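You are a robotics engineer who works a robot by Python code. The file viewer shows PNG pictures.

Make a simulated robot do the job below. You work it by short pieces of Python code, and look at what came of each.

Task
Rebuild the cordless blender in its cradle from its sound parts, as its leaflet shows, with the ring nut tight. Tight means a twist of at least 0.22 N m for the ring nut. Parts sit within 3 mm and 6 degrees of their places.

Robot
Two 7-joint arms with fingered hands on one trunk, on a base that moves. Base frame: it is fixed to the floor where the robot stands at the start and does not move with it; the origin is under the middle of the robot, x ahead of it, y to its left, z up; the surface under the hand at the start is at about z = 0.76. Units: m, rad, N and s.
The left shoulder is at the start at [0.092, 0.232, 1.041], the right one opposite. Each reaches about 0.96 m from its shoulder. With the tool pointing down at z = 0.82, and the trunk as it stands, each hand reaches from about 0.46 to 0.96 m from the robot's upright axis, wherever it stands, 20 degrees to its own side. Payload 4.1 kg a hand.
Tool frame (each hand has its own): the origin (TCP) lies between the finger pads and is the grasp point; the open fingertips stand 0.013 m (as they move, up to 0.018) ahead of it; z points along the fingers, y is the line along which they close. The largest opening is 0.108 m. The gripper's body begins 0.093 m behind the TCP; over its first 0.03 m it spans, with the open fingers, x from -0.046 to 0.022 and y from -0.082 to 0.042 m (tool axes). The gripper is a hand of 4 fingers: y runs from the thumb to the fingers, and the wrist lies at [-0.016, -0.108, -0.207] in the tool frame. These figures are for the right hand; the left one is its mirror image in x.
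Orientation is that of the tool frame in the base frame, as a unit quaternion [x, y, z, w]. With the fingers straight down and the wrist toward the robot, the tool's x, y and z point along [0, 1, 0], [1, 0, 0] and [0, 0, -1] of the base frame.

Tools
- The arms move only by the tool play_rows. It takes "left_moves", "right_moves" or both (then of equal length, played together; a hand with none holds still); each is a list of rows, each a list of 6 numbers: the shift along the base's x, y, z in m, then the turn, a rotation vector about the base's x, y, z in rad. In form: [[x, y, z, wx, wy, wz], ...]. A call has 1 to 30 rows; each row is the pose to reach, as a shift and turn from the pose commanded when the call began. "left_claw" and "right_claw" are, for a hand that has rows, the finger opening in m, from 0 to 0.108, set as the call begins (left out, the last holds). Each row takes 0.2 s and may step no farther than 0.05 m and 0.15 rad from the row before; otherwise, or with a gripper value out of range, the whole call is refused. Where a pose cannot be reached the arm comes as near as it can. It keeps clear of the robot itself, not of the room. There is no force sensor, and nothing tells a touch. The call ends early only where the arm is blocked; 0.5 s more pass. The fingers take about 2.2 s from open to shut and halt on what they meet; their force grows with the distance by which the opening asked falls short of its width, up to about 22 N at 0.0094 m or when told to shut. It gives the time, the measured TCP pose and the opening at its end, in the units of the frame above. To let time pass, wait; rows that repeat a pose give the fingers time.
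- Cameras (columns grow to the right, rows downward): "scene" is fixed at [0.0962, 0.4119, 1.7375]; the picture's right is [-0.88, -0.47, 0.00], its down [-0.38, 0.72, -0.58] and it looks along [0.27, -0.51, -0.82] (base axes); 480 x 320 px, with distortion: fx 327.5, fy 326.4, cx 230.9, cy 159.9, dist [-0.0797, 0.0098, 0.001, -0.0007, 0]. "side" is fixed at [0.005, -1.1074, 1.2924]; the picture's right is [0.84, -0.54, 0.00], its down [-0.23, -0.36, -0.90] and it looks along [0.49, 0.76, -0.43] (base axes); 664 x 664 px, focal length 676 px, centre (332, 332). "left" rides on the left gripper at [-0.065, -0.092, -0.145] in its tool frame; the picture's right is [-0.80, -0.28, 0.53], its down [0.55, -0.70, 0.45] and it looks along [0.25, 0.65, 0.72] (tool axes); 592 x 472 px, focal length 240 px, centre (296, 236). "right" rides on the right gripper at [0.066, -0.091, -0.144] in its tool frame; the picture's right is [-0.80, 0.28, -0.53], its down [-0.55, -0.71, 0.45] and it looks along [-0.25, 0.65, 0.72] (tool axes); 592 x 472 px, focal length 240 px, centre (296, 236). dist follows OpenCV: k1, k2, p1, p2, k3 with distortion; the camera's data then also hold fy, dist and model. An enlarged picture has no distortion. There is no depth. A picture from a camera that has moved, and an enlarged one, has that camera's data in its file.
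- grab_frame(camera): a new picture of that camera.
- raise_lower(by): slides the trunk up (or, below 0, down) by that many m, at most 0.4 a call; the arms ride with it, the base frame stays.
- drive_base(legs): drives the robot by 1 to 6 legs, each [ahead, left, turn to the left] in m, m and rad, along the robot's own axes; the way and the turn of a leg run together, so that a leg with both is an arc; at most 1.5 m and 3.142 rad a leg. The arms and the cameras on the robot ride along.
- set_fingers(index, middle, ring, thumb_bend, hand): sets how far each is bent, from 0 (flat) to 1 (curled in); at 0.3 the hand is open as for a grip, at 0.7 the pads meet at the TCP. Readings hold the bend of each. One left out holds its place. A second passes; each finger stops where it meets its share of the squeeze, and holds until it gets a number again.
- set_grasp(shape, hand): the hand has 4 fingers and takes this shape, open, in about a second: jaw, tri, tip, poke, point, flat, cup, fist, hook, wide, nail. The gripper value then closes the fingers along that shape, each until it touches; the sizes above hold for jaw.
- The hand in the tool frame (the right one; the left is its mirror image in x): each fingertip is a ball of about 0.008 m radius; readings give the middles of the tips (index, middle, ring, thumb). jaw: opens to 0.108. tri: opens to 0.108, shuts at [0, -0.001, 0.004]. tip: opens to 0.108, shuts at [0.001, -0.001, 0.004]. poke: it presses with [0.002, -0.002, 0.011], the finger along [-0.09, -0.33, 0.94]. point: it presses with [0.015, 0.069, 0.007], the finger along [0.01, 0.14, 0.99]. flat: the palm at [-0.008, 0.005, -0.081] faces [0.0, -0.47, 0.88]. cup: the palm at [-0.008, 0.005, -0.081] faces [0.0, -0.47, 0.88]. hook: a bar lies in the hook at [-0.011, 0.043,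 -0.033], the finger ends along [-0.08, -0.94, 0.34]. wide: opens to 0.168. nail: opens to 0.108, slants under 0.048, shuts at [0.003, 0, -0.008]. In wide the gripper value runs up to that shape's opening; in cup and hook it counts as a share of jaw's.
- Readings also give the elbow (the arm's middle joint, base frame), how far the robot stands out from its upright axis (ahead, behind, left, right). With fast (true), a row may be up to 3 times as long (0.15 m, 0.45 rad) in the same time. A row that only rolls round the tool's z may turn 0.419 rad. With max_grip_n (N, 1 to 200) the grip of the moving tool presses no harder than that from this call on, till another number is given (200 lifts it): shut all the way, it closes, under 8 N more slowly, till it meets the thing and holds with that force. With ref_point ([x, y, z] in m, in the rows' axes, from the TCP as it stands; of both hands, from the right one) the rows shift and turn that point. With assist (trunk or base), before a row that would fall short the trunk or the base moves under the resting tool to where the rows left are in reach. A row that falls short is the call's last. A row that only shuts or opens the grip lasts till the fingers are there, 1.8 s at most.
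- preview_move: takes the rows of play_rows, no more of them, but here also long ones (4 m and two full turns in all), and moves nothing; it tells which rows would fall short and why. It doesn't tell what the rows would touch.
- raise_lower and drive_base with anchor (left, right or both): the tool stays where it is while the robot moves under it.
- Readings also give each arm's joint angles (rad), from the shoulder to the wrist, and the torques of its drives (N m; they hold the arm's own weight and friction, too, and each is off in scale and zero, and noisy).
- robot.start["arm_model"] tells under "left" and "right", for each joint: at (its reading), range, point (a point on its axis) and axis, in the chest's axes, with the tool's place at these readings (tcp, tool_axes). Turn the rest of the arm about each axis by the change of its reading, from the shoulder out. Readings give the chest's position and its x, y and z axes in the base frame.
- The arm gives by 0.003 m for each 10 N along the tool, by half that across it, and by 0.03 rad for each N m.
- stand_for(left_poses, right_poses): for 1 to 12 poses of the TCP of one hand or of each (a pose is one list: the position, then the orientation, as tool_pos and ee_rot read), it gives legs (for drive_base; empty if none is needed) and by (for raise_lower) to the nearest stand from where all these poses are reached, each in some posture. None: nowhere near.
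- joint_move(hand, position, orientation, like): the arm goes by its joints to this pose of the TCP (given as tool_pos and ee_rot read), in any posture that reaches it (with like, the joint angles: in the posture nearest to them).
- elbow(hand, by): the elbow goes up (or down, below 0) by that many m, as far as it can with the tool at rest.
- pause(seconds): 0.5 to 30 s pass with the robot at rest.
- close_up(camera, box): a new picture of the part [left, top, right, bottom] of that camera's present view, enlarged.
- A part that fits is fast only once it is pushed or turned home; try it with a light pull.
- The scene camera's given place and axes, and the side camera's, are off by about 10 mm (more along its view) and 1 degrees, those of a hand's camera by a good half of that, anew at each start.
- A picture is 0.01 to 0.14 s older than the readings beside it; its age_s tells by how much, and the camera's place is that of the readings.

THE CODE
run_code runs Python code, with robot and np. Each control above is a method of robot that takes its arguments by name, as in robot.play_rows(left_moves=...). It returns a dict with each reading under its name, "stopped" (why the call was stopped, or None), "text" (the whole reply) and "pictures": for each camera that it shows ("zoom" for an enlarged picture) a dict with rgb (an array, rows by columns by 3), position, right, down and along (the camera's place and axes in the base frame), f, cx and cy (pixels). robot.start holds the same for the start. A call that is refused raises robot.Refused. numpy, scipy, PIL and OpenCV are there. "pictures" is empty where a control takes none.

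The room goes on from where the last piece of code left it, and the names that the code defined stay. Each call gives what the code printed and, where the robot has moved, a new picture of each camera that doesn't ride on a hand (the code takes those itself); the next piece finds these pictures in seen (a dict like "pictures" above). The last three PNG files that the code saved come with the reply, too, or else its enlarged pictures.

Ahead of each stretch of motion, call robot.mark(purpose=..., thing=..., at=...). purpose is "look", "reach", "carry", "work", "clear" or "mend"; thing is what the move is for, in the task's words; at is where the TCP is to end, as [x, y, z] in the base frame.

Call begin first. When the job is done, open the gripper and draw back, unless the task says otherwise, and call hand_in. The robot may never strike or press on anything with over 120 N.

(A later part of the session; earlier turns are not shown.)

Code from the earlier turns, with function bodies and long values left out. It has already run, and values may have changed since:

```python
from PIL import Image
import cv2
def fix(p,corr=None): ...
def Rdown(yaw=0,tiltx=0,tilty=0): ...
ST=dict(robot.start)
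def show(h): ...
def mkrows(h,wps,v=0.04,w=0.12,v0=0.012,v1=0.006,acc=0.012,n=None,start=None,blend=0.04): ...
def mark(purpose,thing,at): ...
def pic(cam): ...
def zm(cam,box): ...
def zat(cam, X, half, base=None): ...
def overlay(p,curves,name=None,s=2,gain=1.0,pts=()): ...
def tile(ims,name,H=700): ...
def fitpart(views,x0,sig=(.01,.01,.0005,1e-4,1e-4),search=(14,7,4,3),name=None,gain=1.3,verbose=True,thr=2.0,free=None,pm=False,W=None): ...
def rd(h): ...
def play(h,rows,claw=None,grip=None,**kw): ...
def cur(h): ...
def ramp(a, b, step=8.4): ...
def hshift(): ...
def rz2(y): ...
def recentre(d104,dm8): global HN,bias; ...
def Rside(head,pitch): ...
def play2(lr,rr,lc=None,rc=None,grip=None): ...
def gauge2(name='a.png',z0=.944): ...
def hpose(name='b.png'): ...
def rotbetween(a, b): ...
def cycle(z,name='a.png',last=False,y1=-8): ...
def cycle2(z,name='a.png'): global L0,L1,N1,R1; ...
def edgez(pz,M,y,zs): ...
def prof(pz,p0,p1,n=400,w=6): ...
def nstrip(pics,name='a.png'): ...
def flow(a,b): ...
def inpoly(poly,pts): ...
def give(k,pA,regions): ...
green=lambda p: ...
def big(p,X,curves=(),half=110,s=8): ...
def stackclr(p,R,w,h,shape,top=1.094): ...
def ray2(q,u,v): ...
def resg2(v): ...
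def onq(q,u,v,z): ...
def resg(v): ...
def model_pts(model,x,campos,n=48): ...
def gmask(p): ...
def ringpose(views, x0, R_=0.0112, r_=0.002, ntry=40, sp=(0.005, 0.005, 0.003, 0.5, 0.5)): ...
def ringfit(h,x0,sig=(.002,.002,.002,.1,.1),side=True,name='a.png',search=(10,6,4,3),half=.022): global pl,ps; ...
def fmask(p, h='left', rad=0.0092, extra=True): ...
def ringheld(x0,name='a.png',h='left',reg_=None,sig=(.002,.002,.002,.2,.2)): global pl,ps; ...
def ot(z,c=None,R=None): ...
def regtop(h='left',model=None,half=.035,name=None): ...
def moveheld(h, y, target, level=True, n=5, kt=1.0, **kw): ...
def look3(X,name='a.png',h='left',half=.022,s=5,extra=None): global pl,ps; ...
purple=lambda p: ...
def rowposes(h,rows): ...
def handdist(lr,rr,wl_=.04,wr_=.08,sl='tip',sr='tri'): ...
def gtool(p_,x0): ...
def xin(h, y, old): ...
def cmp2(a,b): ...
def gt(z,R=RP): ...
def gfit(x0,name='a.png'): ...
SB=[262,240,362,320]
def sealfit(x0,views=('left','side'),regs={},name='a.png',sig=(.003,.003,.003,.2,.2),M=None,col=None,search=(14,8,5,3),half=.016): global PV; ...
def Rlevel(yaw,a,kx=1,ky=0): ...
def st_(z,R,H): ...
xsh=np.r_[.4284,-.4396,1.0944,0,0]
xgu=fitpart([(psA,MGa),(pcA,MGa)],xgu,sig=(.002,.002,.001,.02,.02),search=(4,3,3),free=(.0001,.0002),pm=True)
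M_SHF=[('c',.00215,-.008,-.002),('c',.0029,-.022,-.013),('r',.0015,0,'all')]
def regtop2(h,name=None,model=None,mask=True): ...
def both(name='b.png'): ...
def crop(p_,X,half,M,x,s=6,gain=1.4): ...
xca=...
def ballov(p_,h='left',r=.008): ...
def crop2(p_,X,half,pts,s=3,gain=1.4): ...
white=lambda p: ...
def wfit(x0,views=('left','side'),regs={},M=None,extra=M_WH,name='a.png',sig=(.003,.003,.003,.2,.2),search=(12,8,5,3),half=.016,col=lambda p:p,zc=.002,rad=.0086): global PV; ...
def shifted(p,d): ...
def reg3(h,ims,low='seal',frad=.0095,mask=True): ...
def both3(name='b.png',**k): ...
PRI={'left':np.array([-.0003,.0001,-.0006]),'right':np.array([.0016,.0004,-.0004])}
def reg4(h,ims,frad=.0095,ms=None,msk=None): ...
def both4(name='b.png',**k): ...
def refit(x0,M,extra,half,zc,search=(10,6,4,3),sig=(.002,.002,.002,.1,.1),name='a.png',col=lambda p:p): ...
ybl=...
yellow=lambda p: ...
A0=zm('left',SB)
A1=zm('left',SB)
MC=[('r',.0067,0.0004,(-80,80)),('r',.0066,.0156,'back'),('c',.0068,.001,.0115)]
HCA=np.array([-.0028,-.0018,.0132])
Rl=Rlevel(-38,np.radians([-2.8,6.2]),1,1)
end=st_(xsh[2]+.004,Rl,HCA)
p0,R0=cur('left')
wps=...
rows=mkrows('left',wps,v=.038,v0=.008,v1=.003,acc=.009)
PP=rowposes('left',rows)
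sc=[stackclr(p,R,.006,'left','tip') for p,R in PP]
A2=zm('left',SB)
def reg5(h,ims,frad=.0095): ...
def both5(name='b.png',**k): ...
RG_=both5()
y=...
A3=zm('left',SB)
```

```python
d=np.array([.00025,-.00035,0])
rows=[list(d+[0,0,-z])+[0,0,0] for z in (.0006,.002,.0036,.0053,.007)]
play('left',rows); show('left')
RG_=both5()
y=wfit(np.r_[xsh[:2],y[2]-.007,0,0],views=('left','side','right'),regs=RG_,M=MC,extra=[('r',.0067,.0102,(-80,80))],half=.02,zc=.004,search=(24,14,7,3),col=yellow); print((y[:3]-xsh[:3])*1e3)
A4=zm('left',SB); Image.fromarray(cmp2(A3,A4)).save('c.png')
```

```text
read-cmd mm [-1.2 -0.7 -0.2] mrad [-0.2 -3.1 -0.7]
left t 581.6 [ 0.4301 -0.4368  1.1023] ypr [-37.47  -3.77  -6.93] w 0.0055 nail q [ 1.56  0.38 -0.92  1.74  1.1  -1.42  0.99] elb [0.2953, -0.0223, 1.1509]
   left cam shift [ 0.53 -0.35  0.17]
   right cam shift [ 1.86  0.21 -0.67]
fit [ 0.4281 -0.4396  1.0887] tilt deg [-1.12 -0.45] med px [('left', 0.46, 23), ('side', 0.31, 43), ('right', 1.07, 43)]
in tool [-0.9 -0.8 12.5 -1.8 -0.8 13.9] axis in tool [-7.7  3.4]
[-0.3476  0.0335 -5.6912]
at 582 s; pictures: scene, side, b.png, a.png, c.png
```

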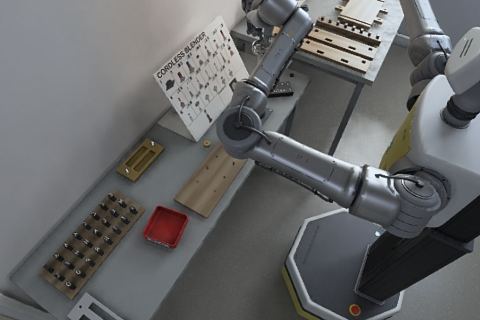

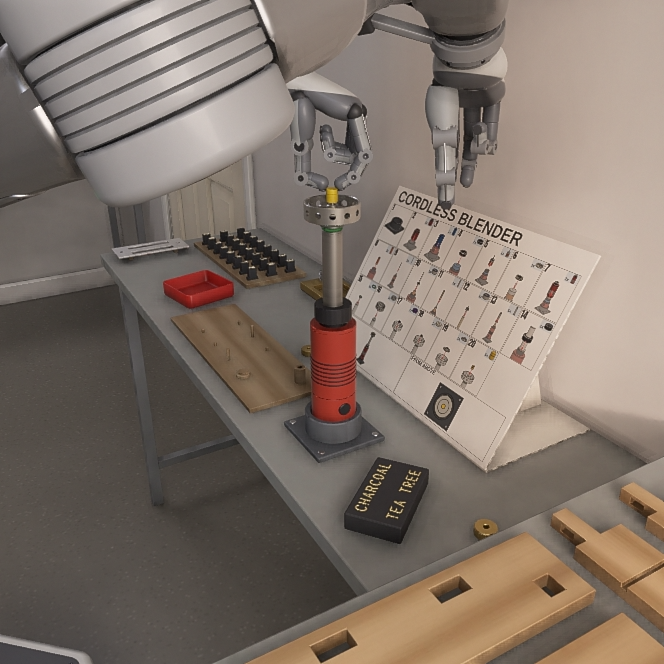

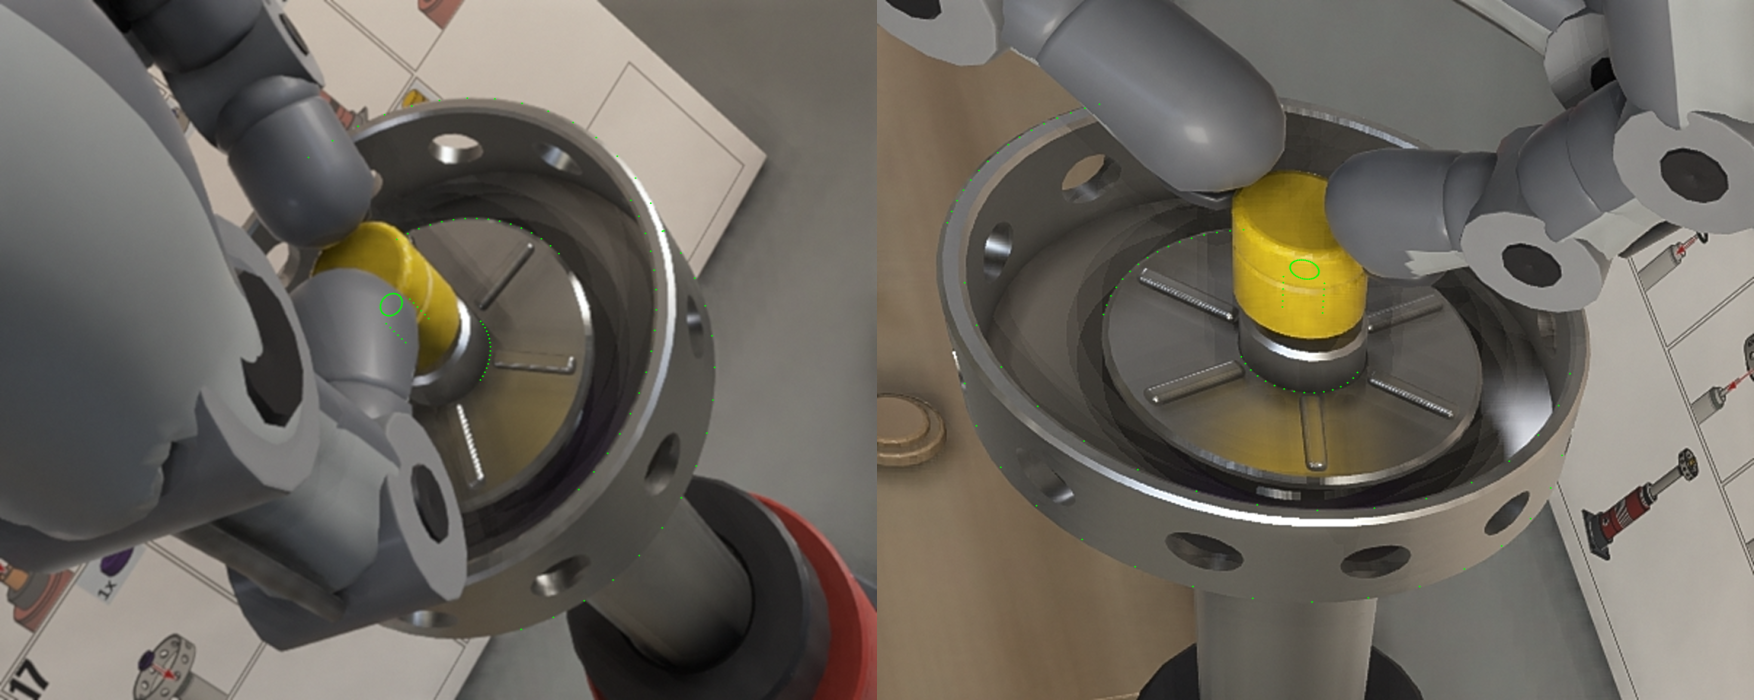

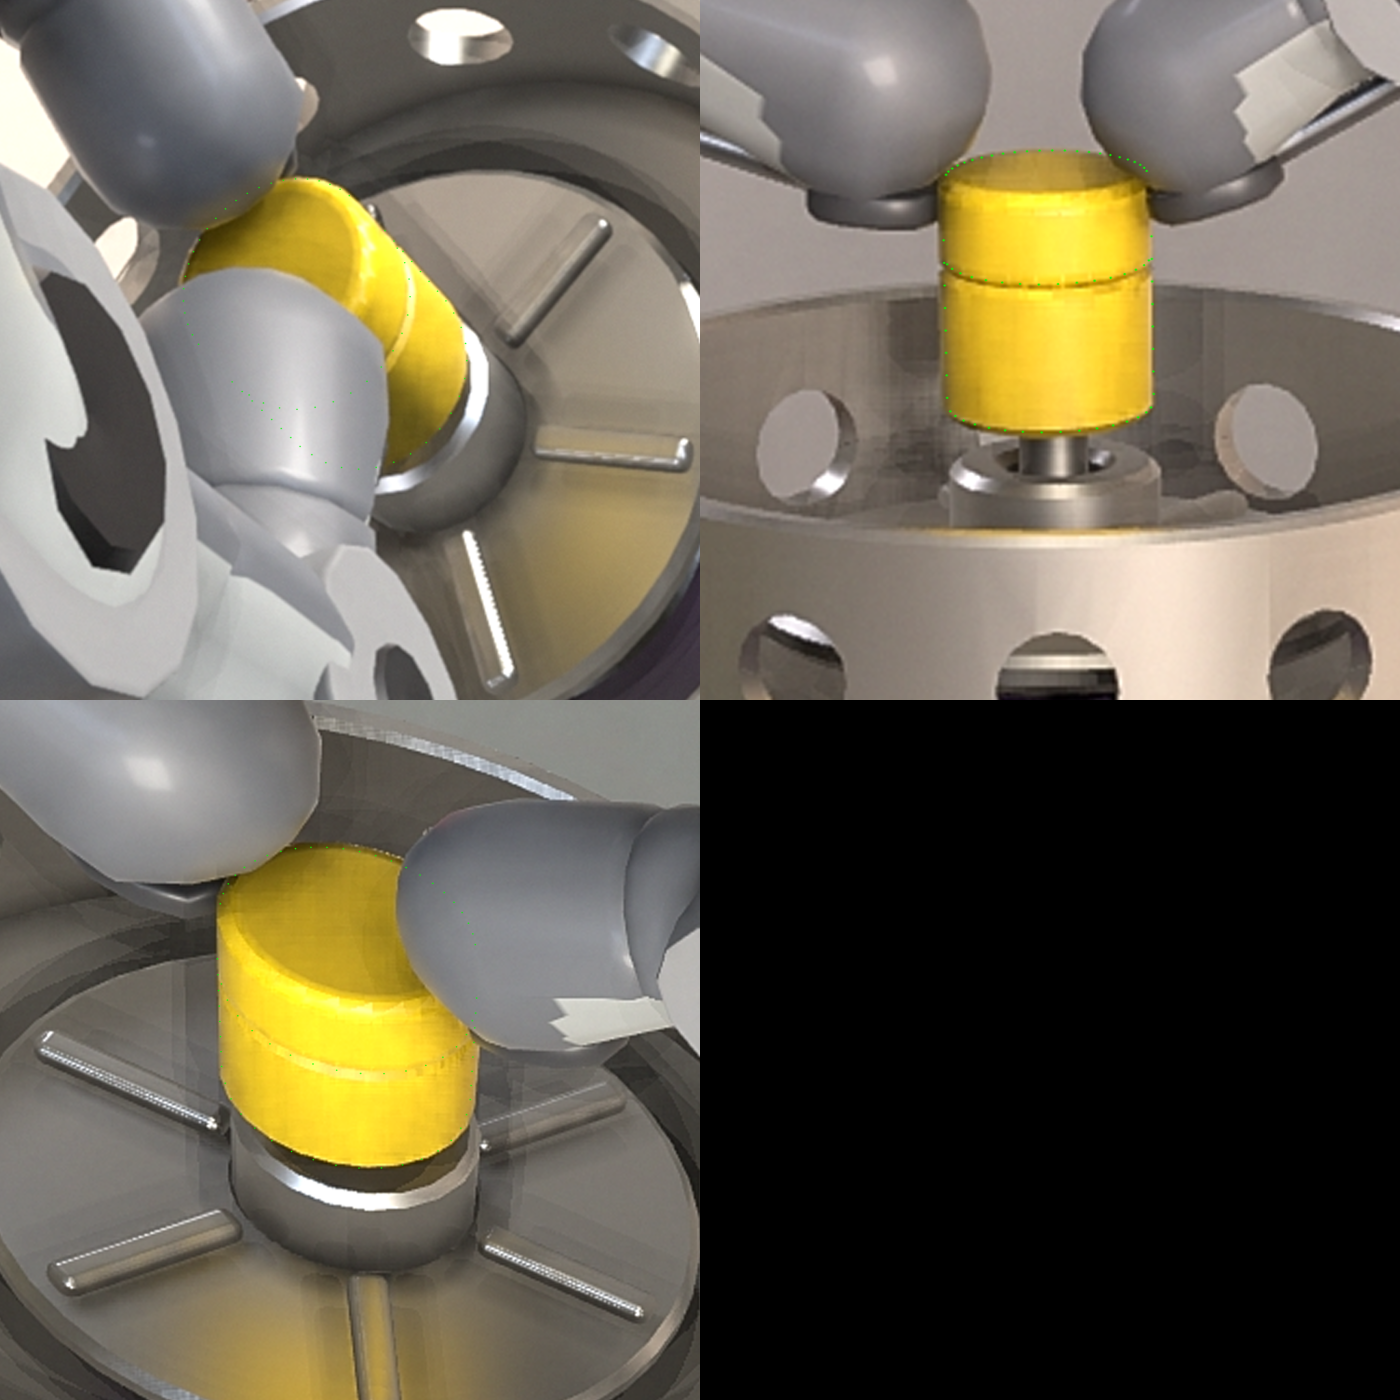

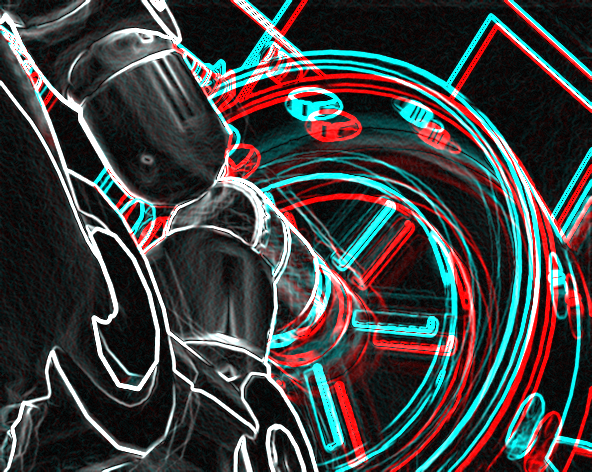

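```python
mark('work','cap',list(cur('left')[0]-[0,0,.005]))
d=np.array([.0002,-.0001,0])
rows=[list(d+[0,0,-z])+[0,0,0] for z in (.0015,.003,.0042,.0051)]
play('left',rows); show('left'); print(ST['left_fingertips'])
RG_=both5()
y=wfit(np.r_[xsh[:2],1.0853,0,0],views=('left','side','right'),regs=RG_,M=MC,extra=[('r',.0067,.0102,(-80,80))],half=.02,zc=.004,search=(24,14,7,3),col=yellow); print((y[:3]-xsh[:3])*1e3)
A5=zm('left',SB); Image.fromarray(cmp2(A4,A5)).save('c.png')
```

```text
read-cmd mm [-0.3 -0.7  3.1] mrad [-2.  -4.  -0.7]
left t 582.9 [ 0.4303 -0.4369  1.0972] ypr [-37.47  -3.77  -6.93] w 0.0047 nail q [ 1.55  0.38 -0.92  1.74  1.09 -1.42  0.99] elb [0.2953, -0.0233, 1.1539]
[[-0.0026, 0.0096, -0.0071], [0.0099, -0.0041, -0.0582], [0.0269, -0.0066, -0.066], [-0.0026, -0.0117, -0.0086]]
   left cam shift [ 0.65 -0.21 -0.72]
   right cam shift [ 1.32  0.22 -0.96]
fit [ 0.4285 -0.4399  1.0856] tilt deg [ 0.39 -0.21] med px [('left', 0.29, 23), ('side', 0.28, 43), ('right', 0.71, 43)]
in tool [-1.3 -1.3 13.7 -2.  -0.4 11.9] axis in tool [-6.6  4.5]
[ 0.0811 -0.2686 -8.7626]
at 583 s; pictures: scene, side, b.png, a.png, c.png
```

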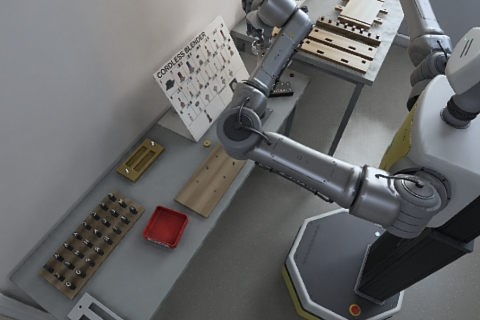

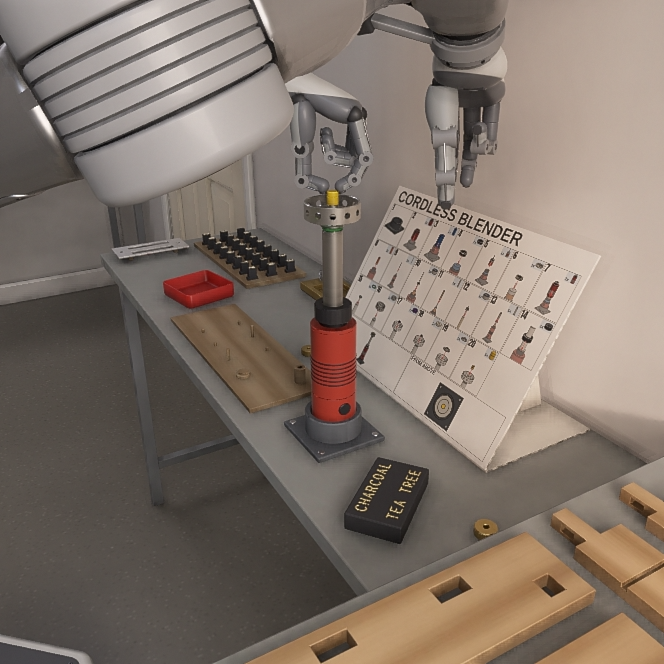

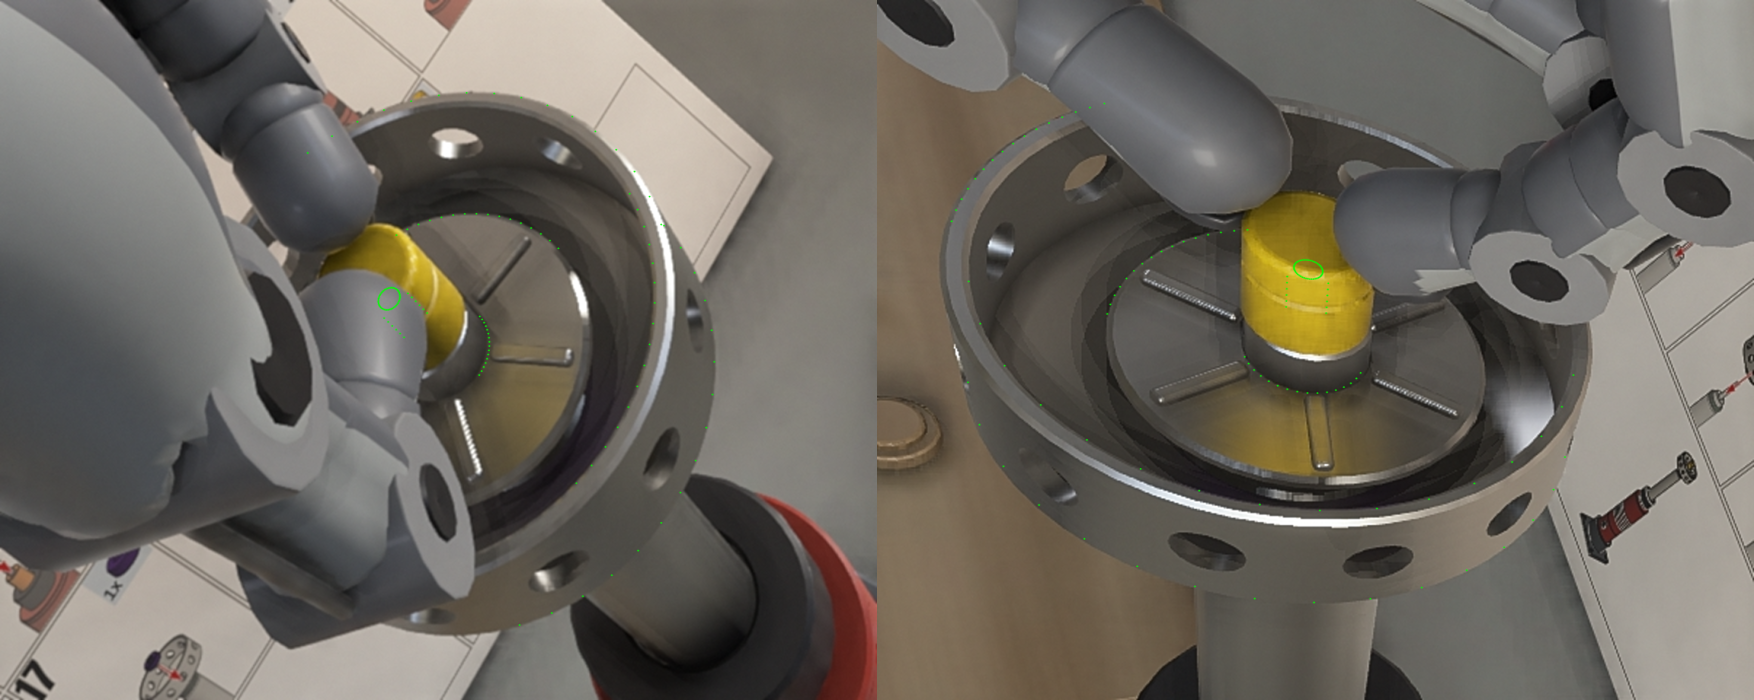

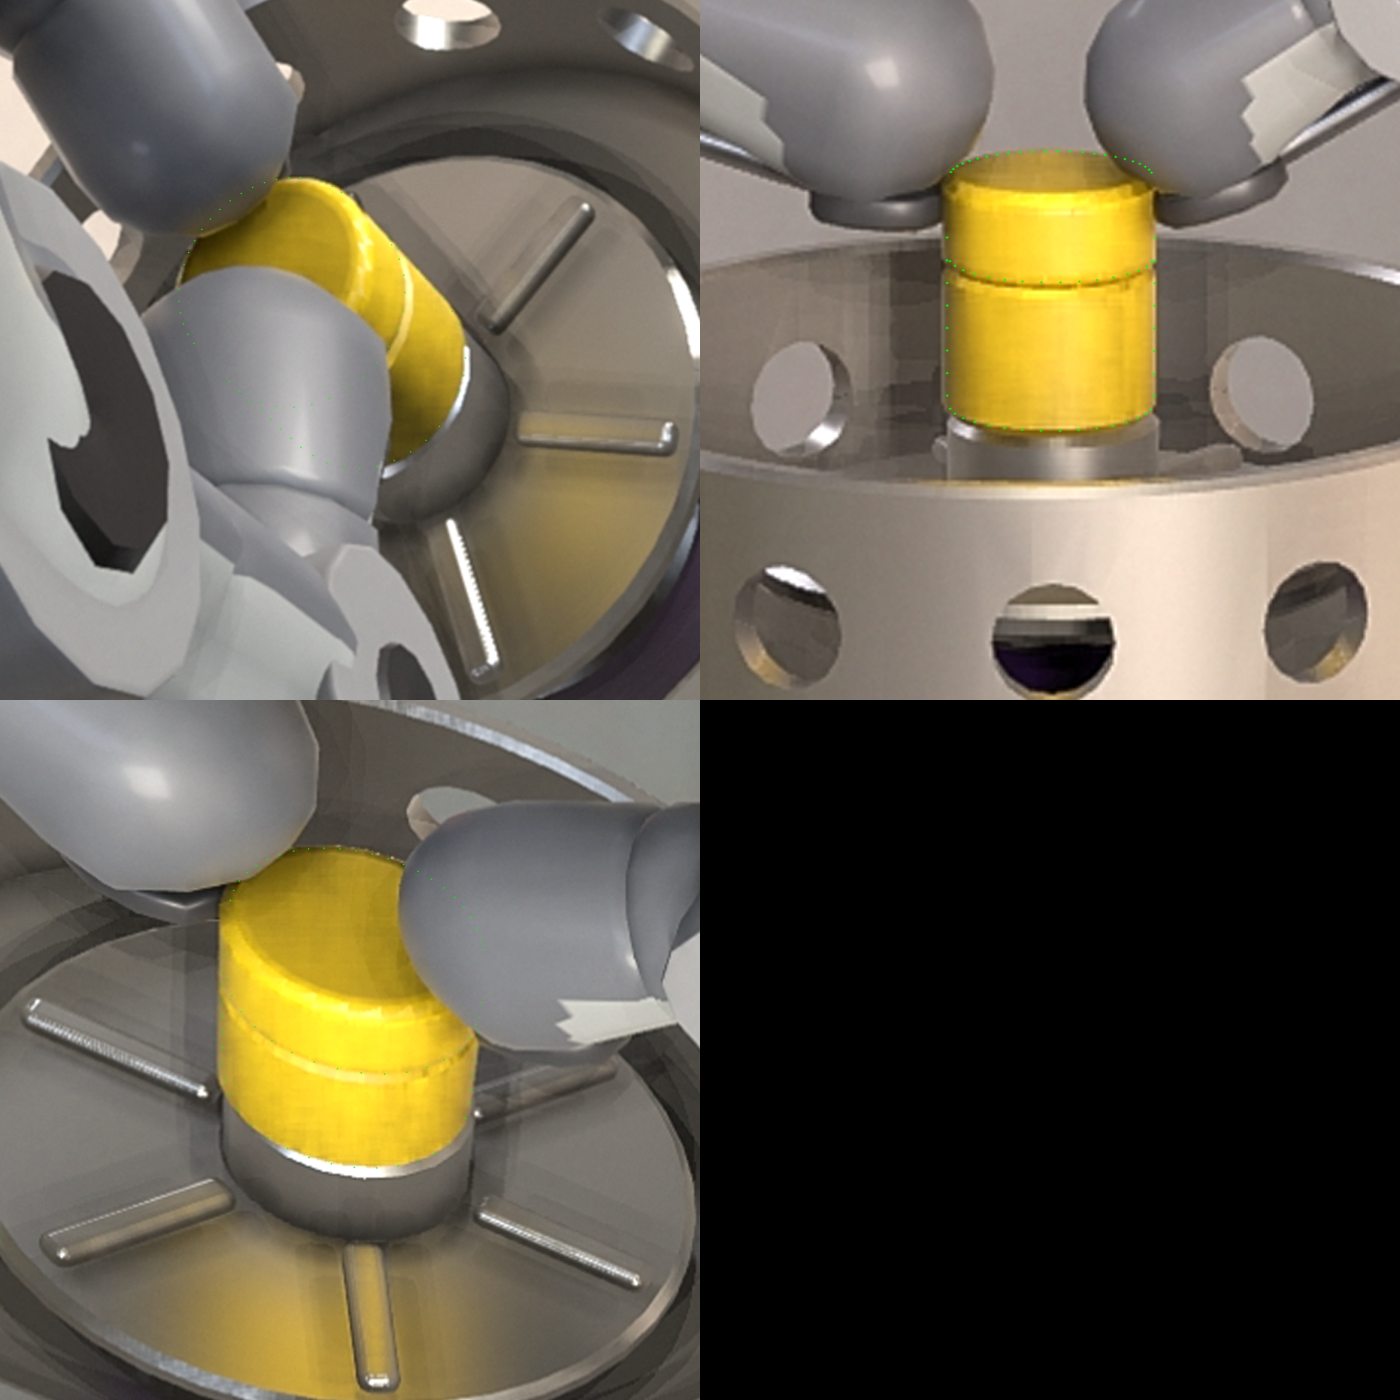

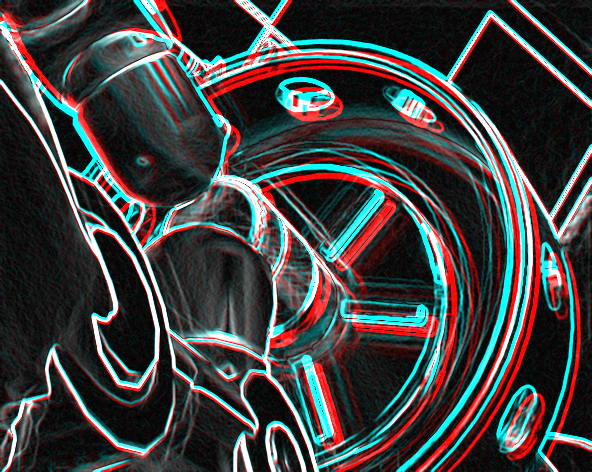

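```python
mark('clear','cap',list(cur('left')[0]+[0,0,.03]))
rows=[[0,0,.001,0,0,0],[0,0,.0017,0,0,0],[0,0,.002,0,0,0]]+[[0,0,z,0,0,0] for z in (.005,.012,.022,.03)]
play('left',rows,claw=.026); show('left')
RG_=both5()
yca=wfit(np.r_[xsh[:2],1.0853,0,0],views=('left','side','right'),regs=RG_,M=MC,extra=[('r',.0067,.0102,(-80,80))],half=.02,zc=.004,search=(24,14,7,3),col=yellow); print((yca[:3]-xsh[:3])*1e3)
a=zm('side',[262,170,402,310]); b=zm('side',[252,295,422,465]); tile([overlay(a,[],s=1.5,gain=1.3),overlay(b,[],s=1.5,gain=1.3)],'c.png')
```

```text
read-cmd mm [-0.4 -1.2  1. ] mrad [-0.2 -3.1 -0.7]
left t 586.0 [ 0.4303 -0.4369  1.1272] ypr [-37.47  -3.77  -6.93] w 0.0253 nail q [ 1.6   0.38 -0.89  1.7   1.14 -1.44  0.97] elb [0.2905, -0.0284, 1.1709]
   left cam shift [-0.37 -0.44 -0.85]
   right cam shift [ 2.38  0.63 -0.82]
fit [ 0.4288 -0.44    1.0855] tilt deg [-0.18 -0.49] med px [('left', 0.45, 43), ('side', 0.23, 56), ('right', 0.89, 56)]
in tool [ 2.5 -3.2 41.5  1.6 -2.1 41.8] axis in tool [-7.2  4.1]
[ 0.3516 -0.4132 -8.9417]
at 586 s; pictures: scene, side, b.png, a.png, c.png
```

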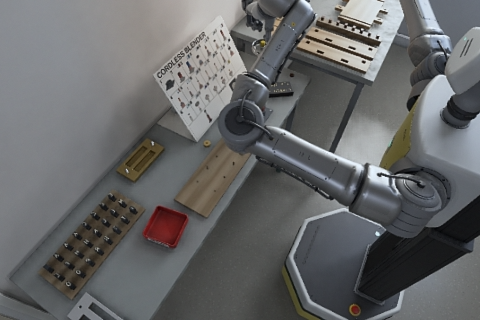

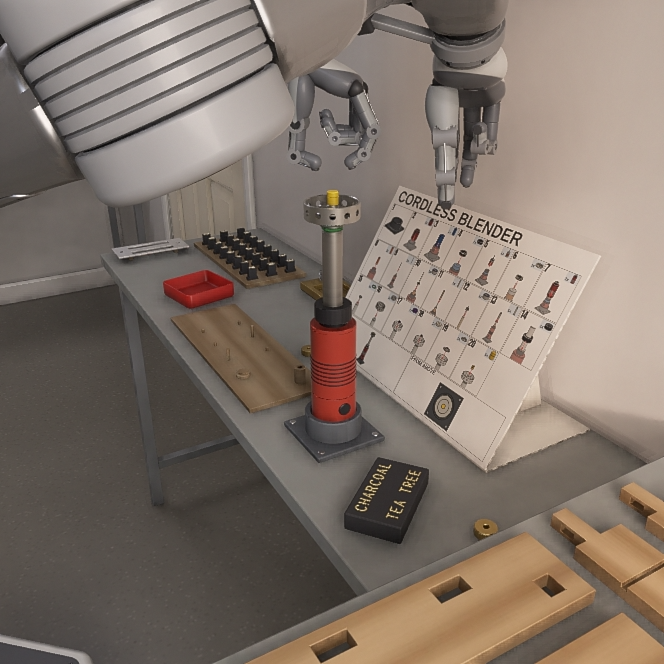

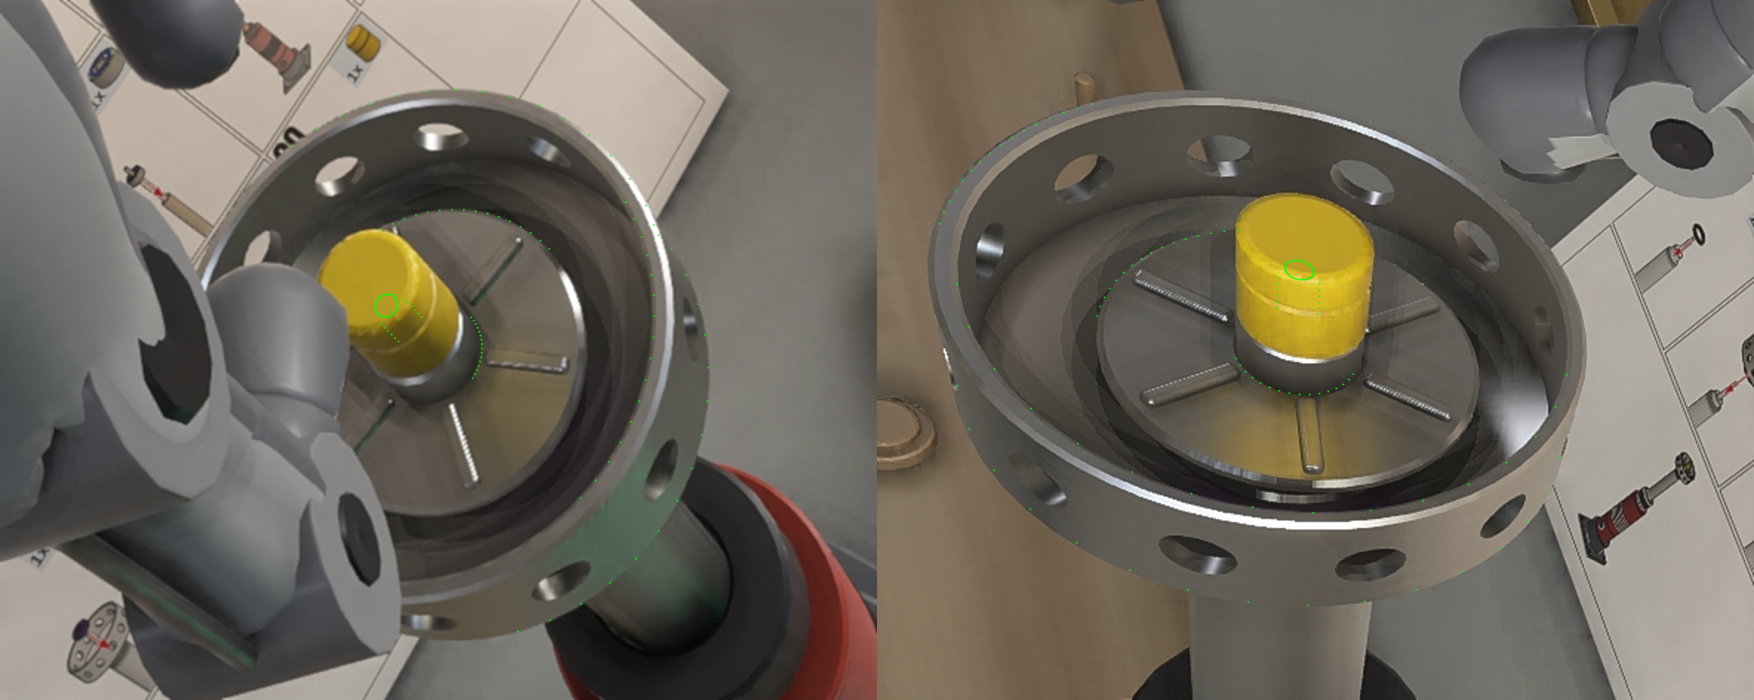

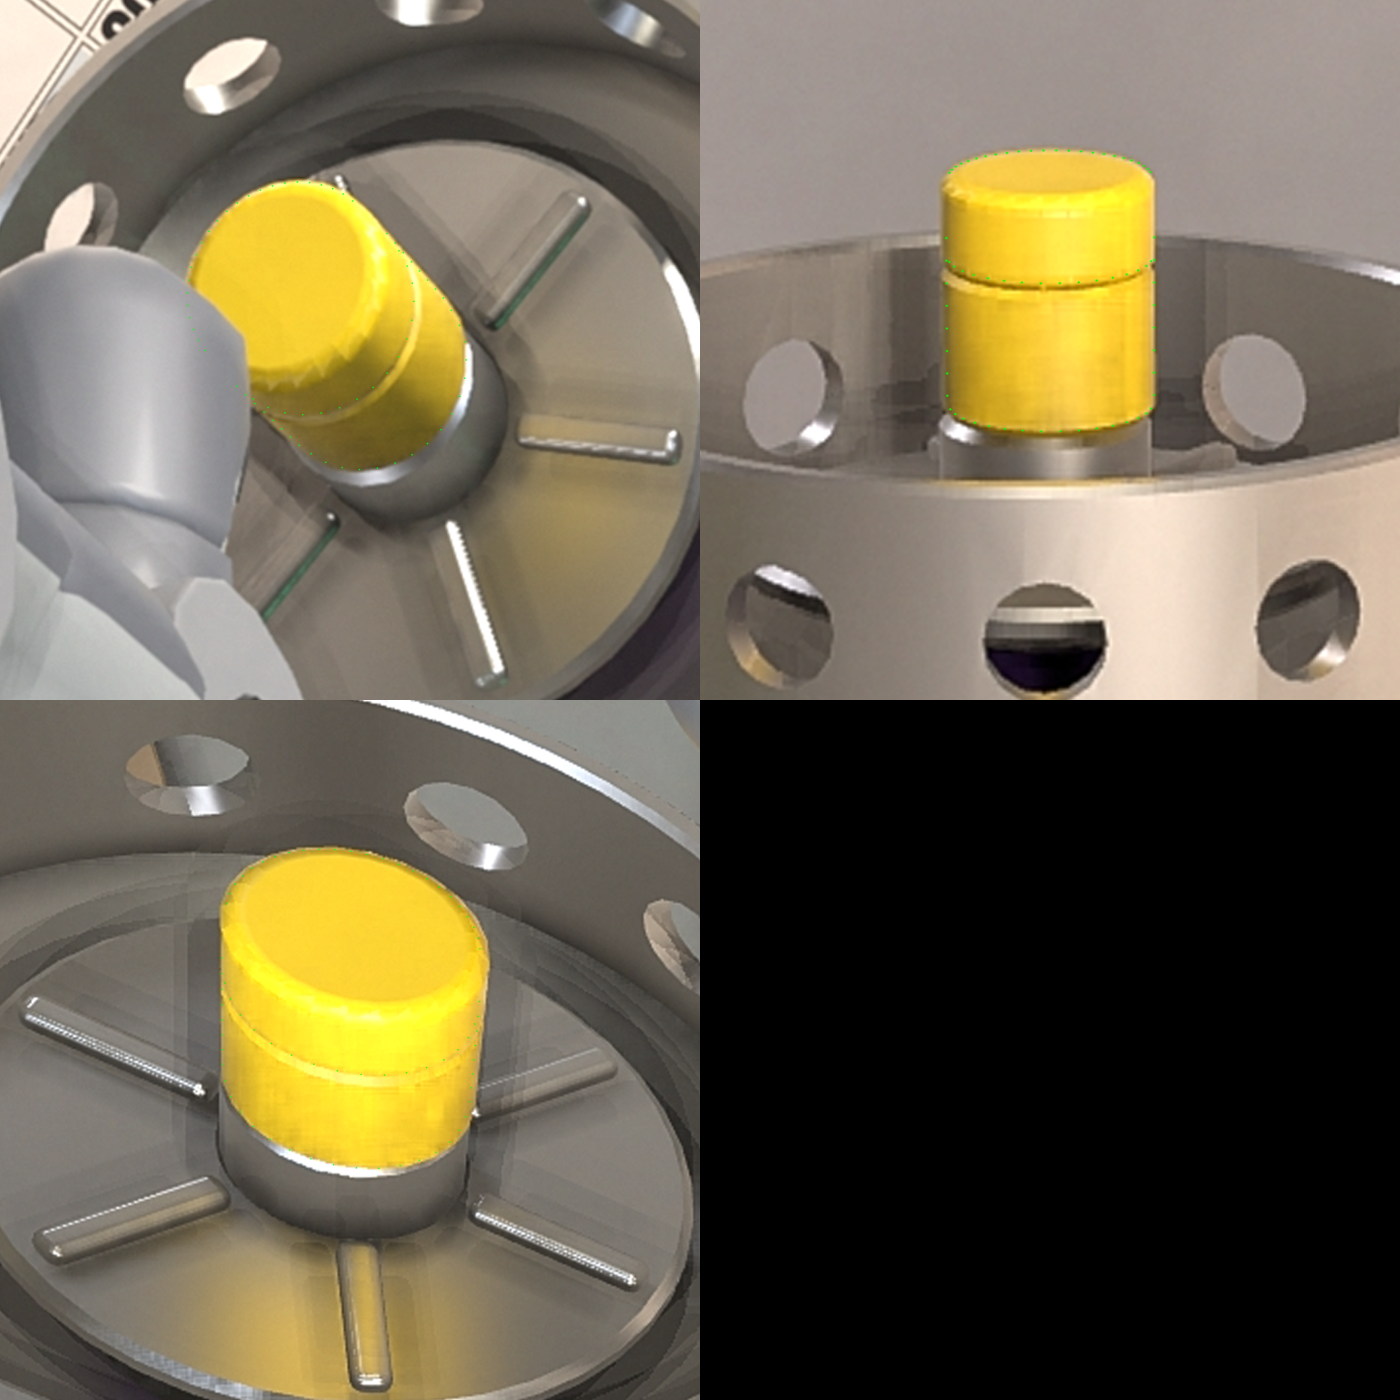

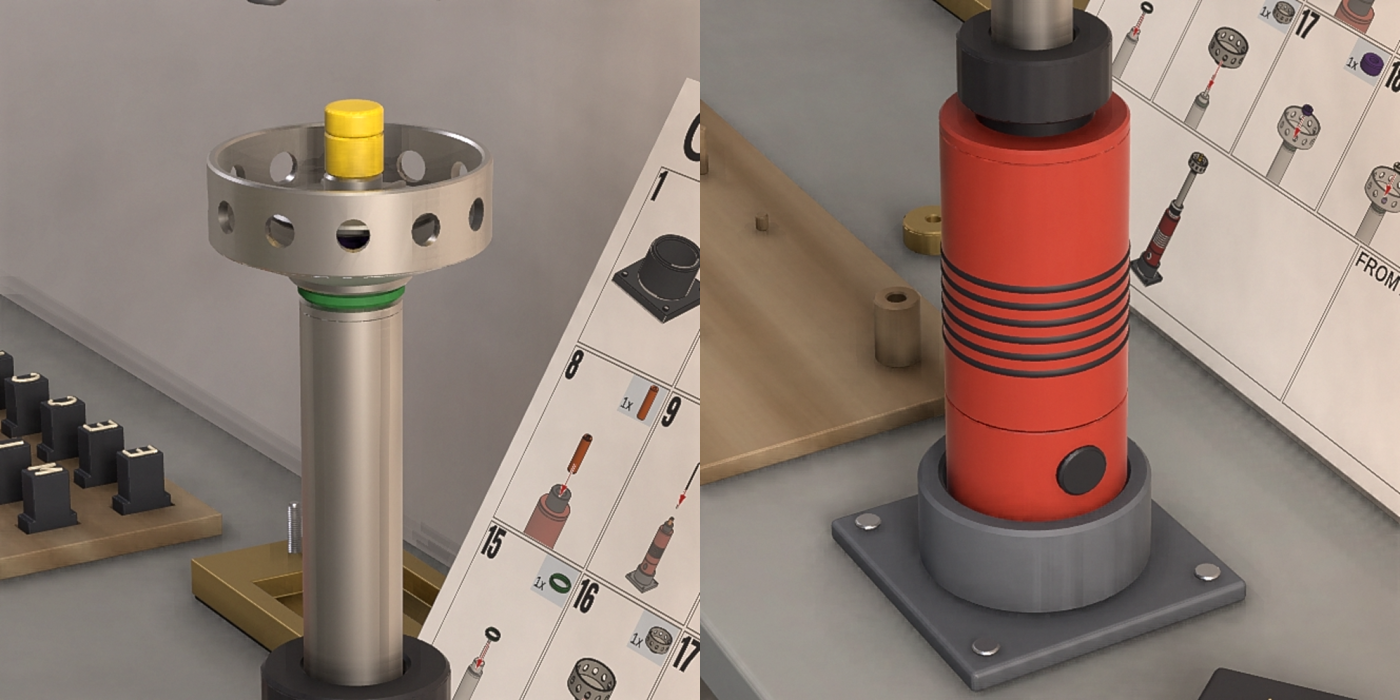

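```python
a=zm('side',[340,310,400,370]); 
pr=pic('right'); Xl=None
b=zat('right',[.60,-.39,.81],.07); c=zat('left',[.60,-.39,.81],.07); d_=zat('scene',[xsh[0],xsh[1],.92],.2)
tile([overlay(p,[],s=2,gain=1.3) for p in (a,b,d_)],'a.png')
pL,RL=cur('left'); pR,RR=cur('right')
eL=(np.array([.33,-.25,1.16]),Rdown(-25)); eR=(np.array([.36,-.66,1.16]),Rdown(20))
lr=mkrows('left',[(pL+[0,.01,.015],RL),eL],n=9,v0=.01); rr=mkrows('right',[eR],n=9,v0=.008)
print([stackclr(p,R,.06,'left','tip') for p,R in rowposes('left',lr)],[stackclr(p,R,.085,'right','tri') for p,R in rowposes('right',rr)])
print(handdist(lr,rr)); print(robot.preview_move(left_moves=lr,right_moves=rr)['text'][:300]); print(ST['right_elbow'] if 'right_elbow' in ST else list(ST.keys()))
```

```text
[36, 42, 48, 62, 86, 109, 129, 142, 150] [98, 100, 106, 117, 130, 143, 154, 162, 167]
[ 79 106 146 193 236 272 296 310 318]
every row is in reach
left fingertips at the last pose, as now bent (base frame): [[0.348, -0.261, 1.167], [0.33, -0.241, 1.211], [0.334, -0.223, 1.22], [0.31, -0.241, 1.169]]
right fingertips at the last pose, as now bent (base frame): [[0.404, -0.634, 1.156], [0.411, -0.651, 1.156], [0.362, -0.688
[0.1065, -0.7923, 1.2751]
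at 586 s; pictures: scene, side, a.png
```

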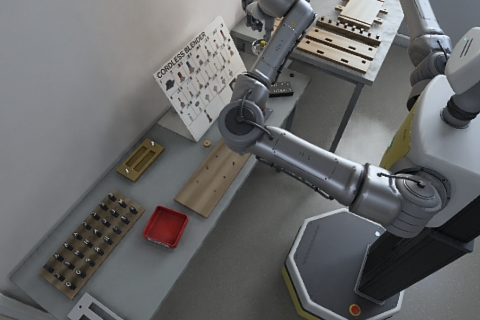

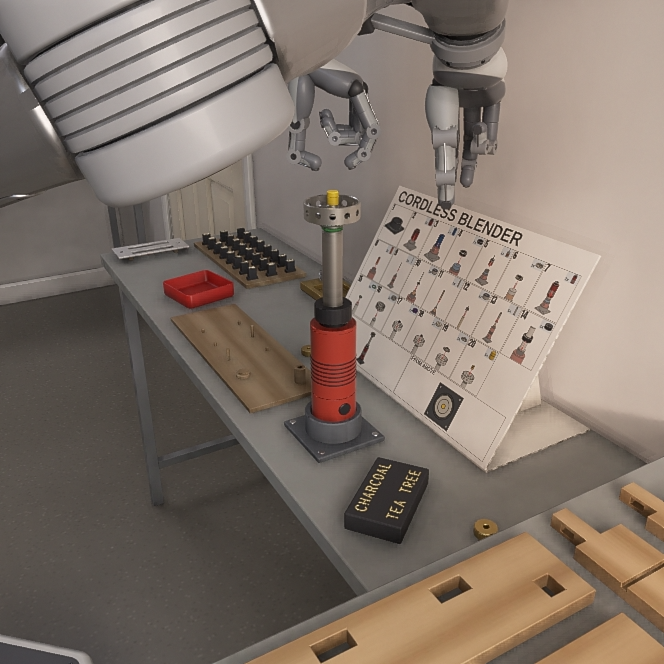

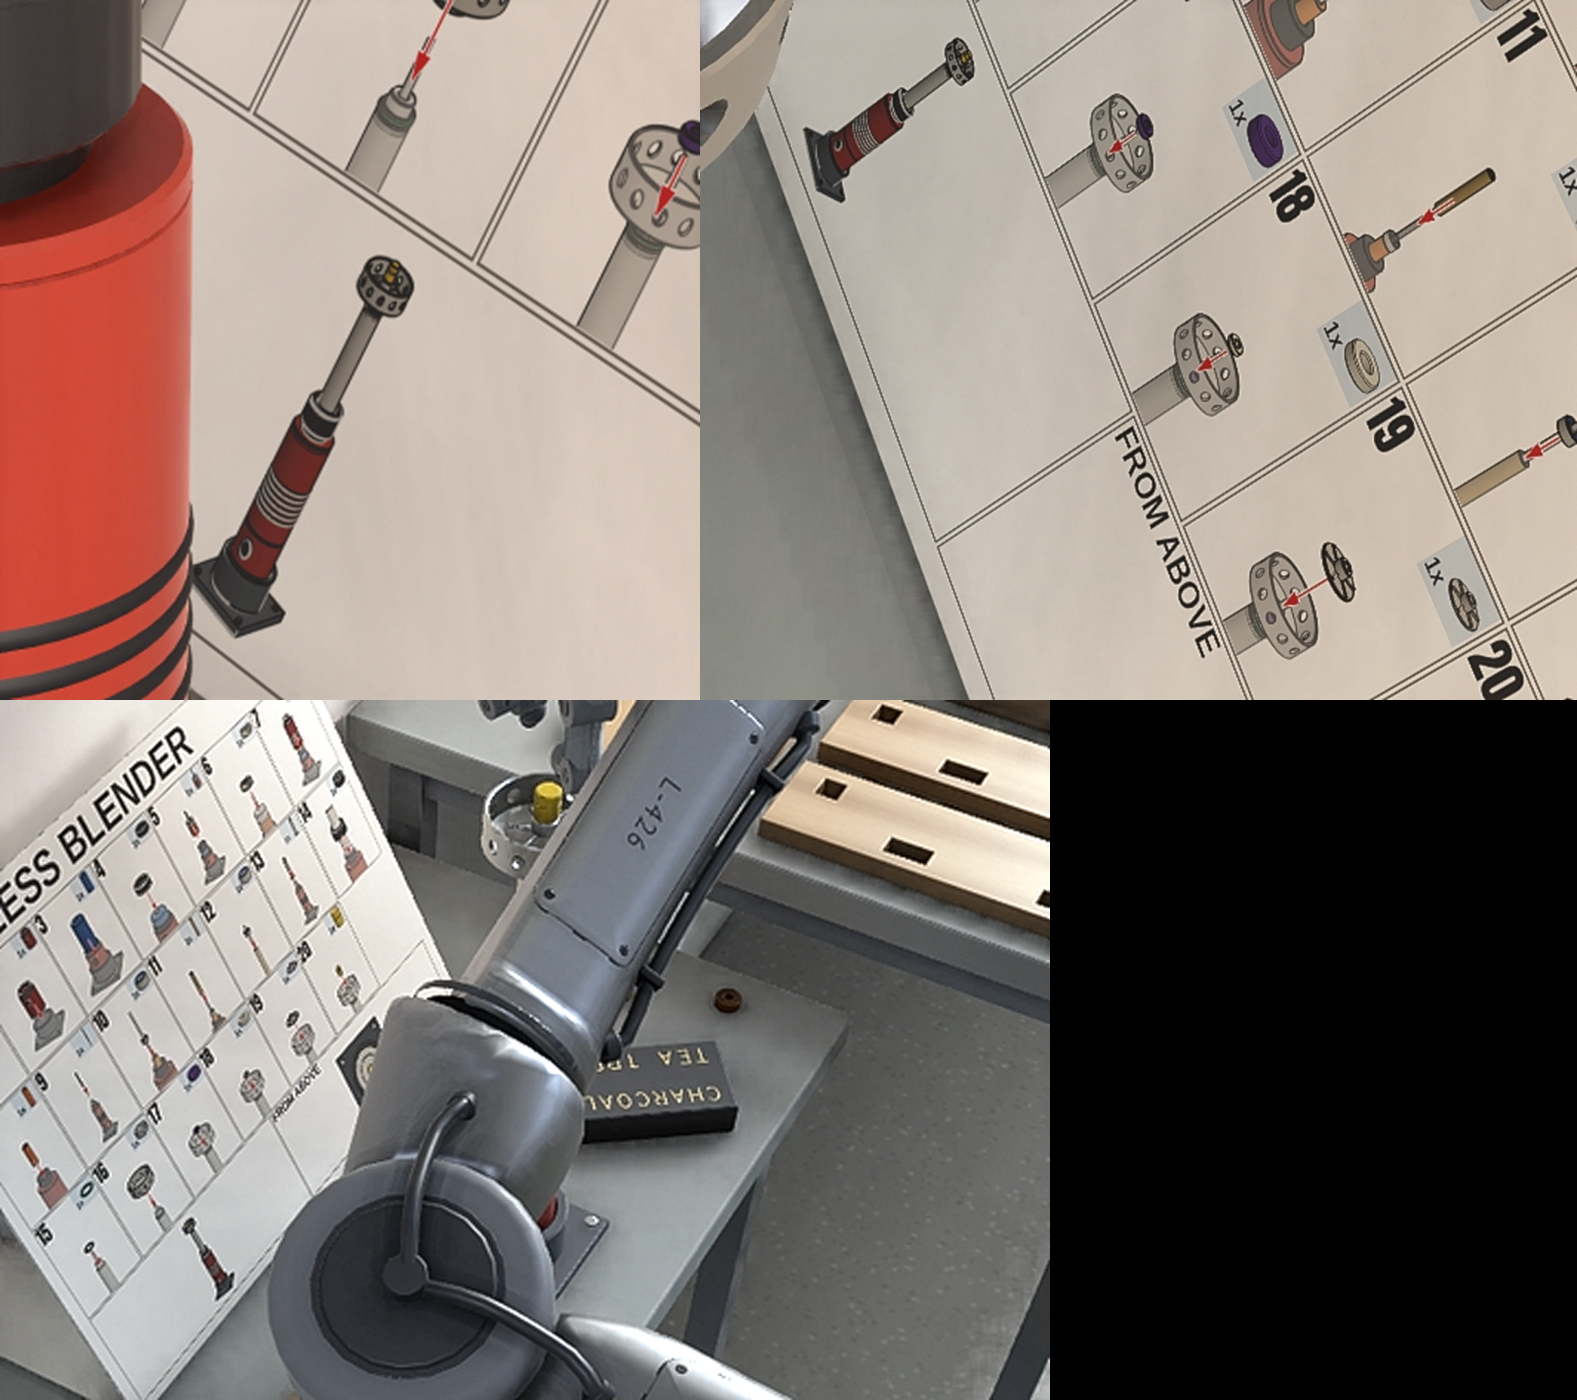

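```python
mark('clear','blender',list(eL[0]))
play2(lr,rr,.07,None); show('left'); show('right')
a=zm('side',[232,170,532,470]); b=zat('scene',[xsh[0],xsh[1]-.05,.88],.25); c=zat('left',np.r_[xsh[:2],.95],.2); d_=zat('right',np.r_[xsh[:2],.95],.2)
tile([overlay(p,[],s=1.5,gain=1.3) for p in (a,b,c,d_)],'a.png')
ps=zat('side',np.r_[xsh[:2],1.085],.05); yy=fitpart([(yellow(ps),MC)],yca,sig=(.001,.001,.001,.02,.02),search=(6,3)); print((yy[:3]-yca[:3])*1e3)
```

```text
left read-cmd mm [-1.3 -1.2  0.7] mrad [-3.2  1.1  0.7] w 0.0695 [-0.0004, 0.0428, 0.0036] [0.0039, -0.0432, 0.0021]
  right read-cmd mm [0.1 1.  0.2] mrad [-0.5  2.8 -3.7] w 0.0843 [0.0088, 0.0502, 0.004] [-0.0051, -0.0496, 0.0018]
left t 588.2 [ 0.33 -0.25  1.16] ypr [-25.02   0.03   0.02] w 0.0695 nail q [ 1.6   0.79 -0.78  2.25  1.4  -1.74  1.31] elb [0.2562, 0.1198, 1.2175]
right t 588.2 [ 0.36 -0.66  1.16] ypr [20.  0.  0.] w 0.0843 tri q [ 1.76  1.82 -1.3   2.1   1.84 -1.17  0.39] elb [-0.0411, -0.8483, 1.2739]
fit [ 0.4287 -0.44    1.0854] tilt deg [-0.35 -0.69] med px [('side', 0.2, 56)]
[-0.0636  0.0192 -0.0675]
at 588 s; pictures: scene, side, a.png
```

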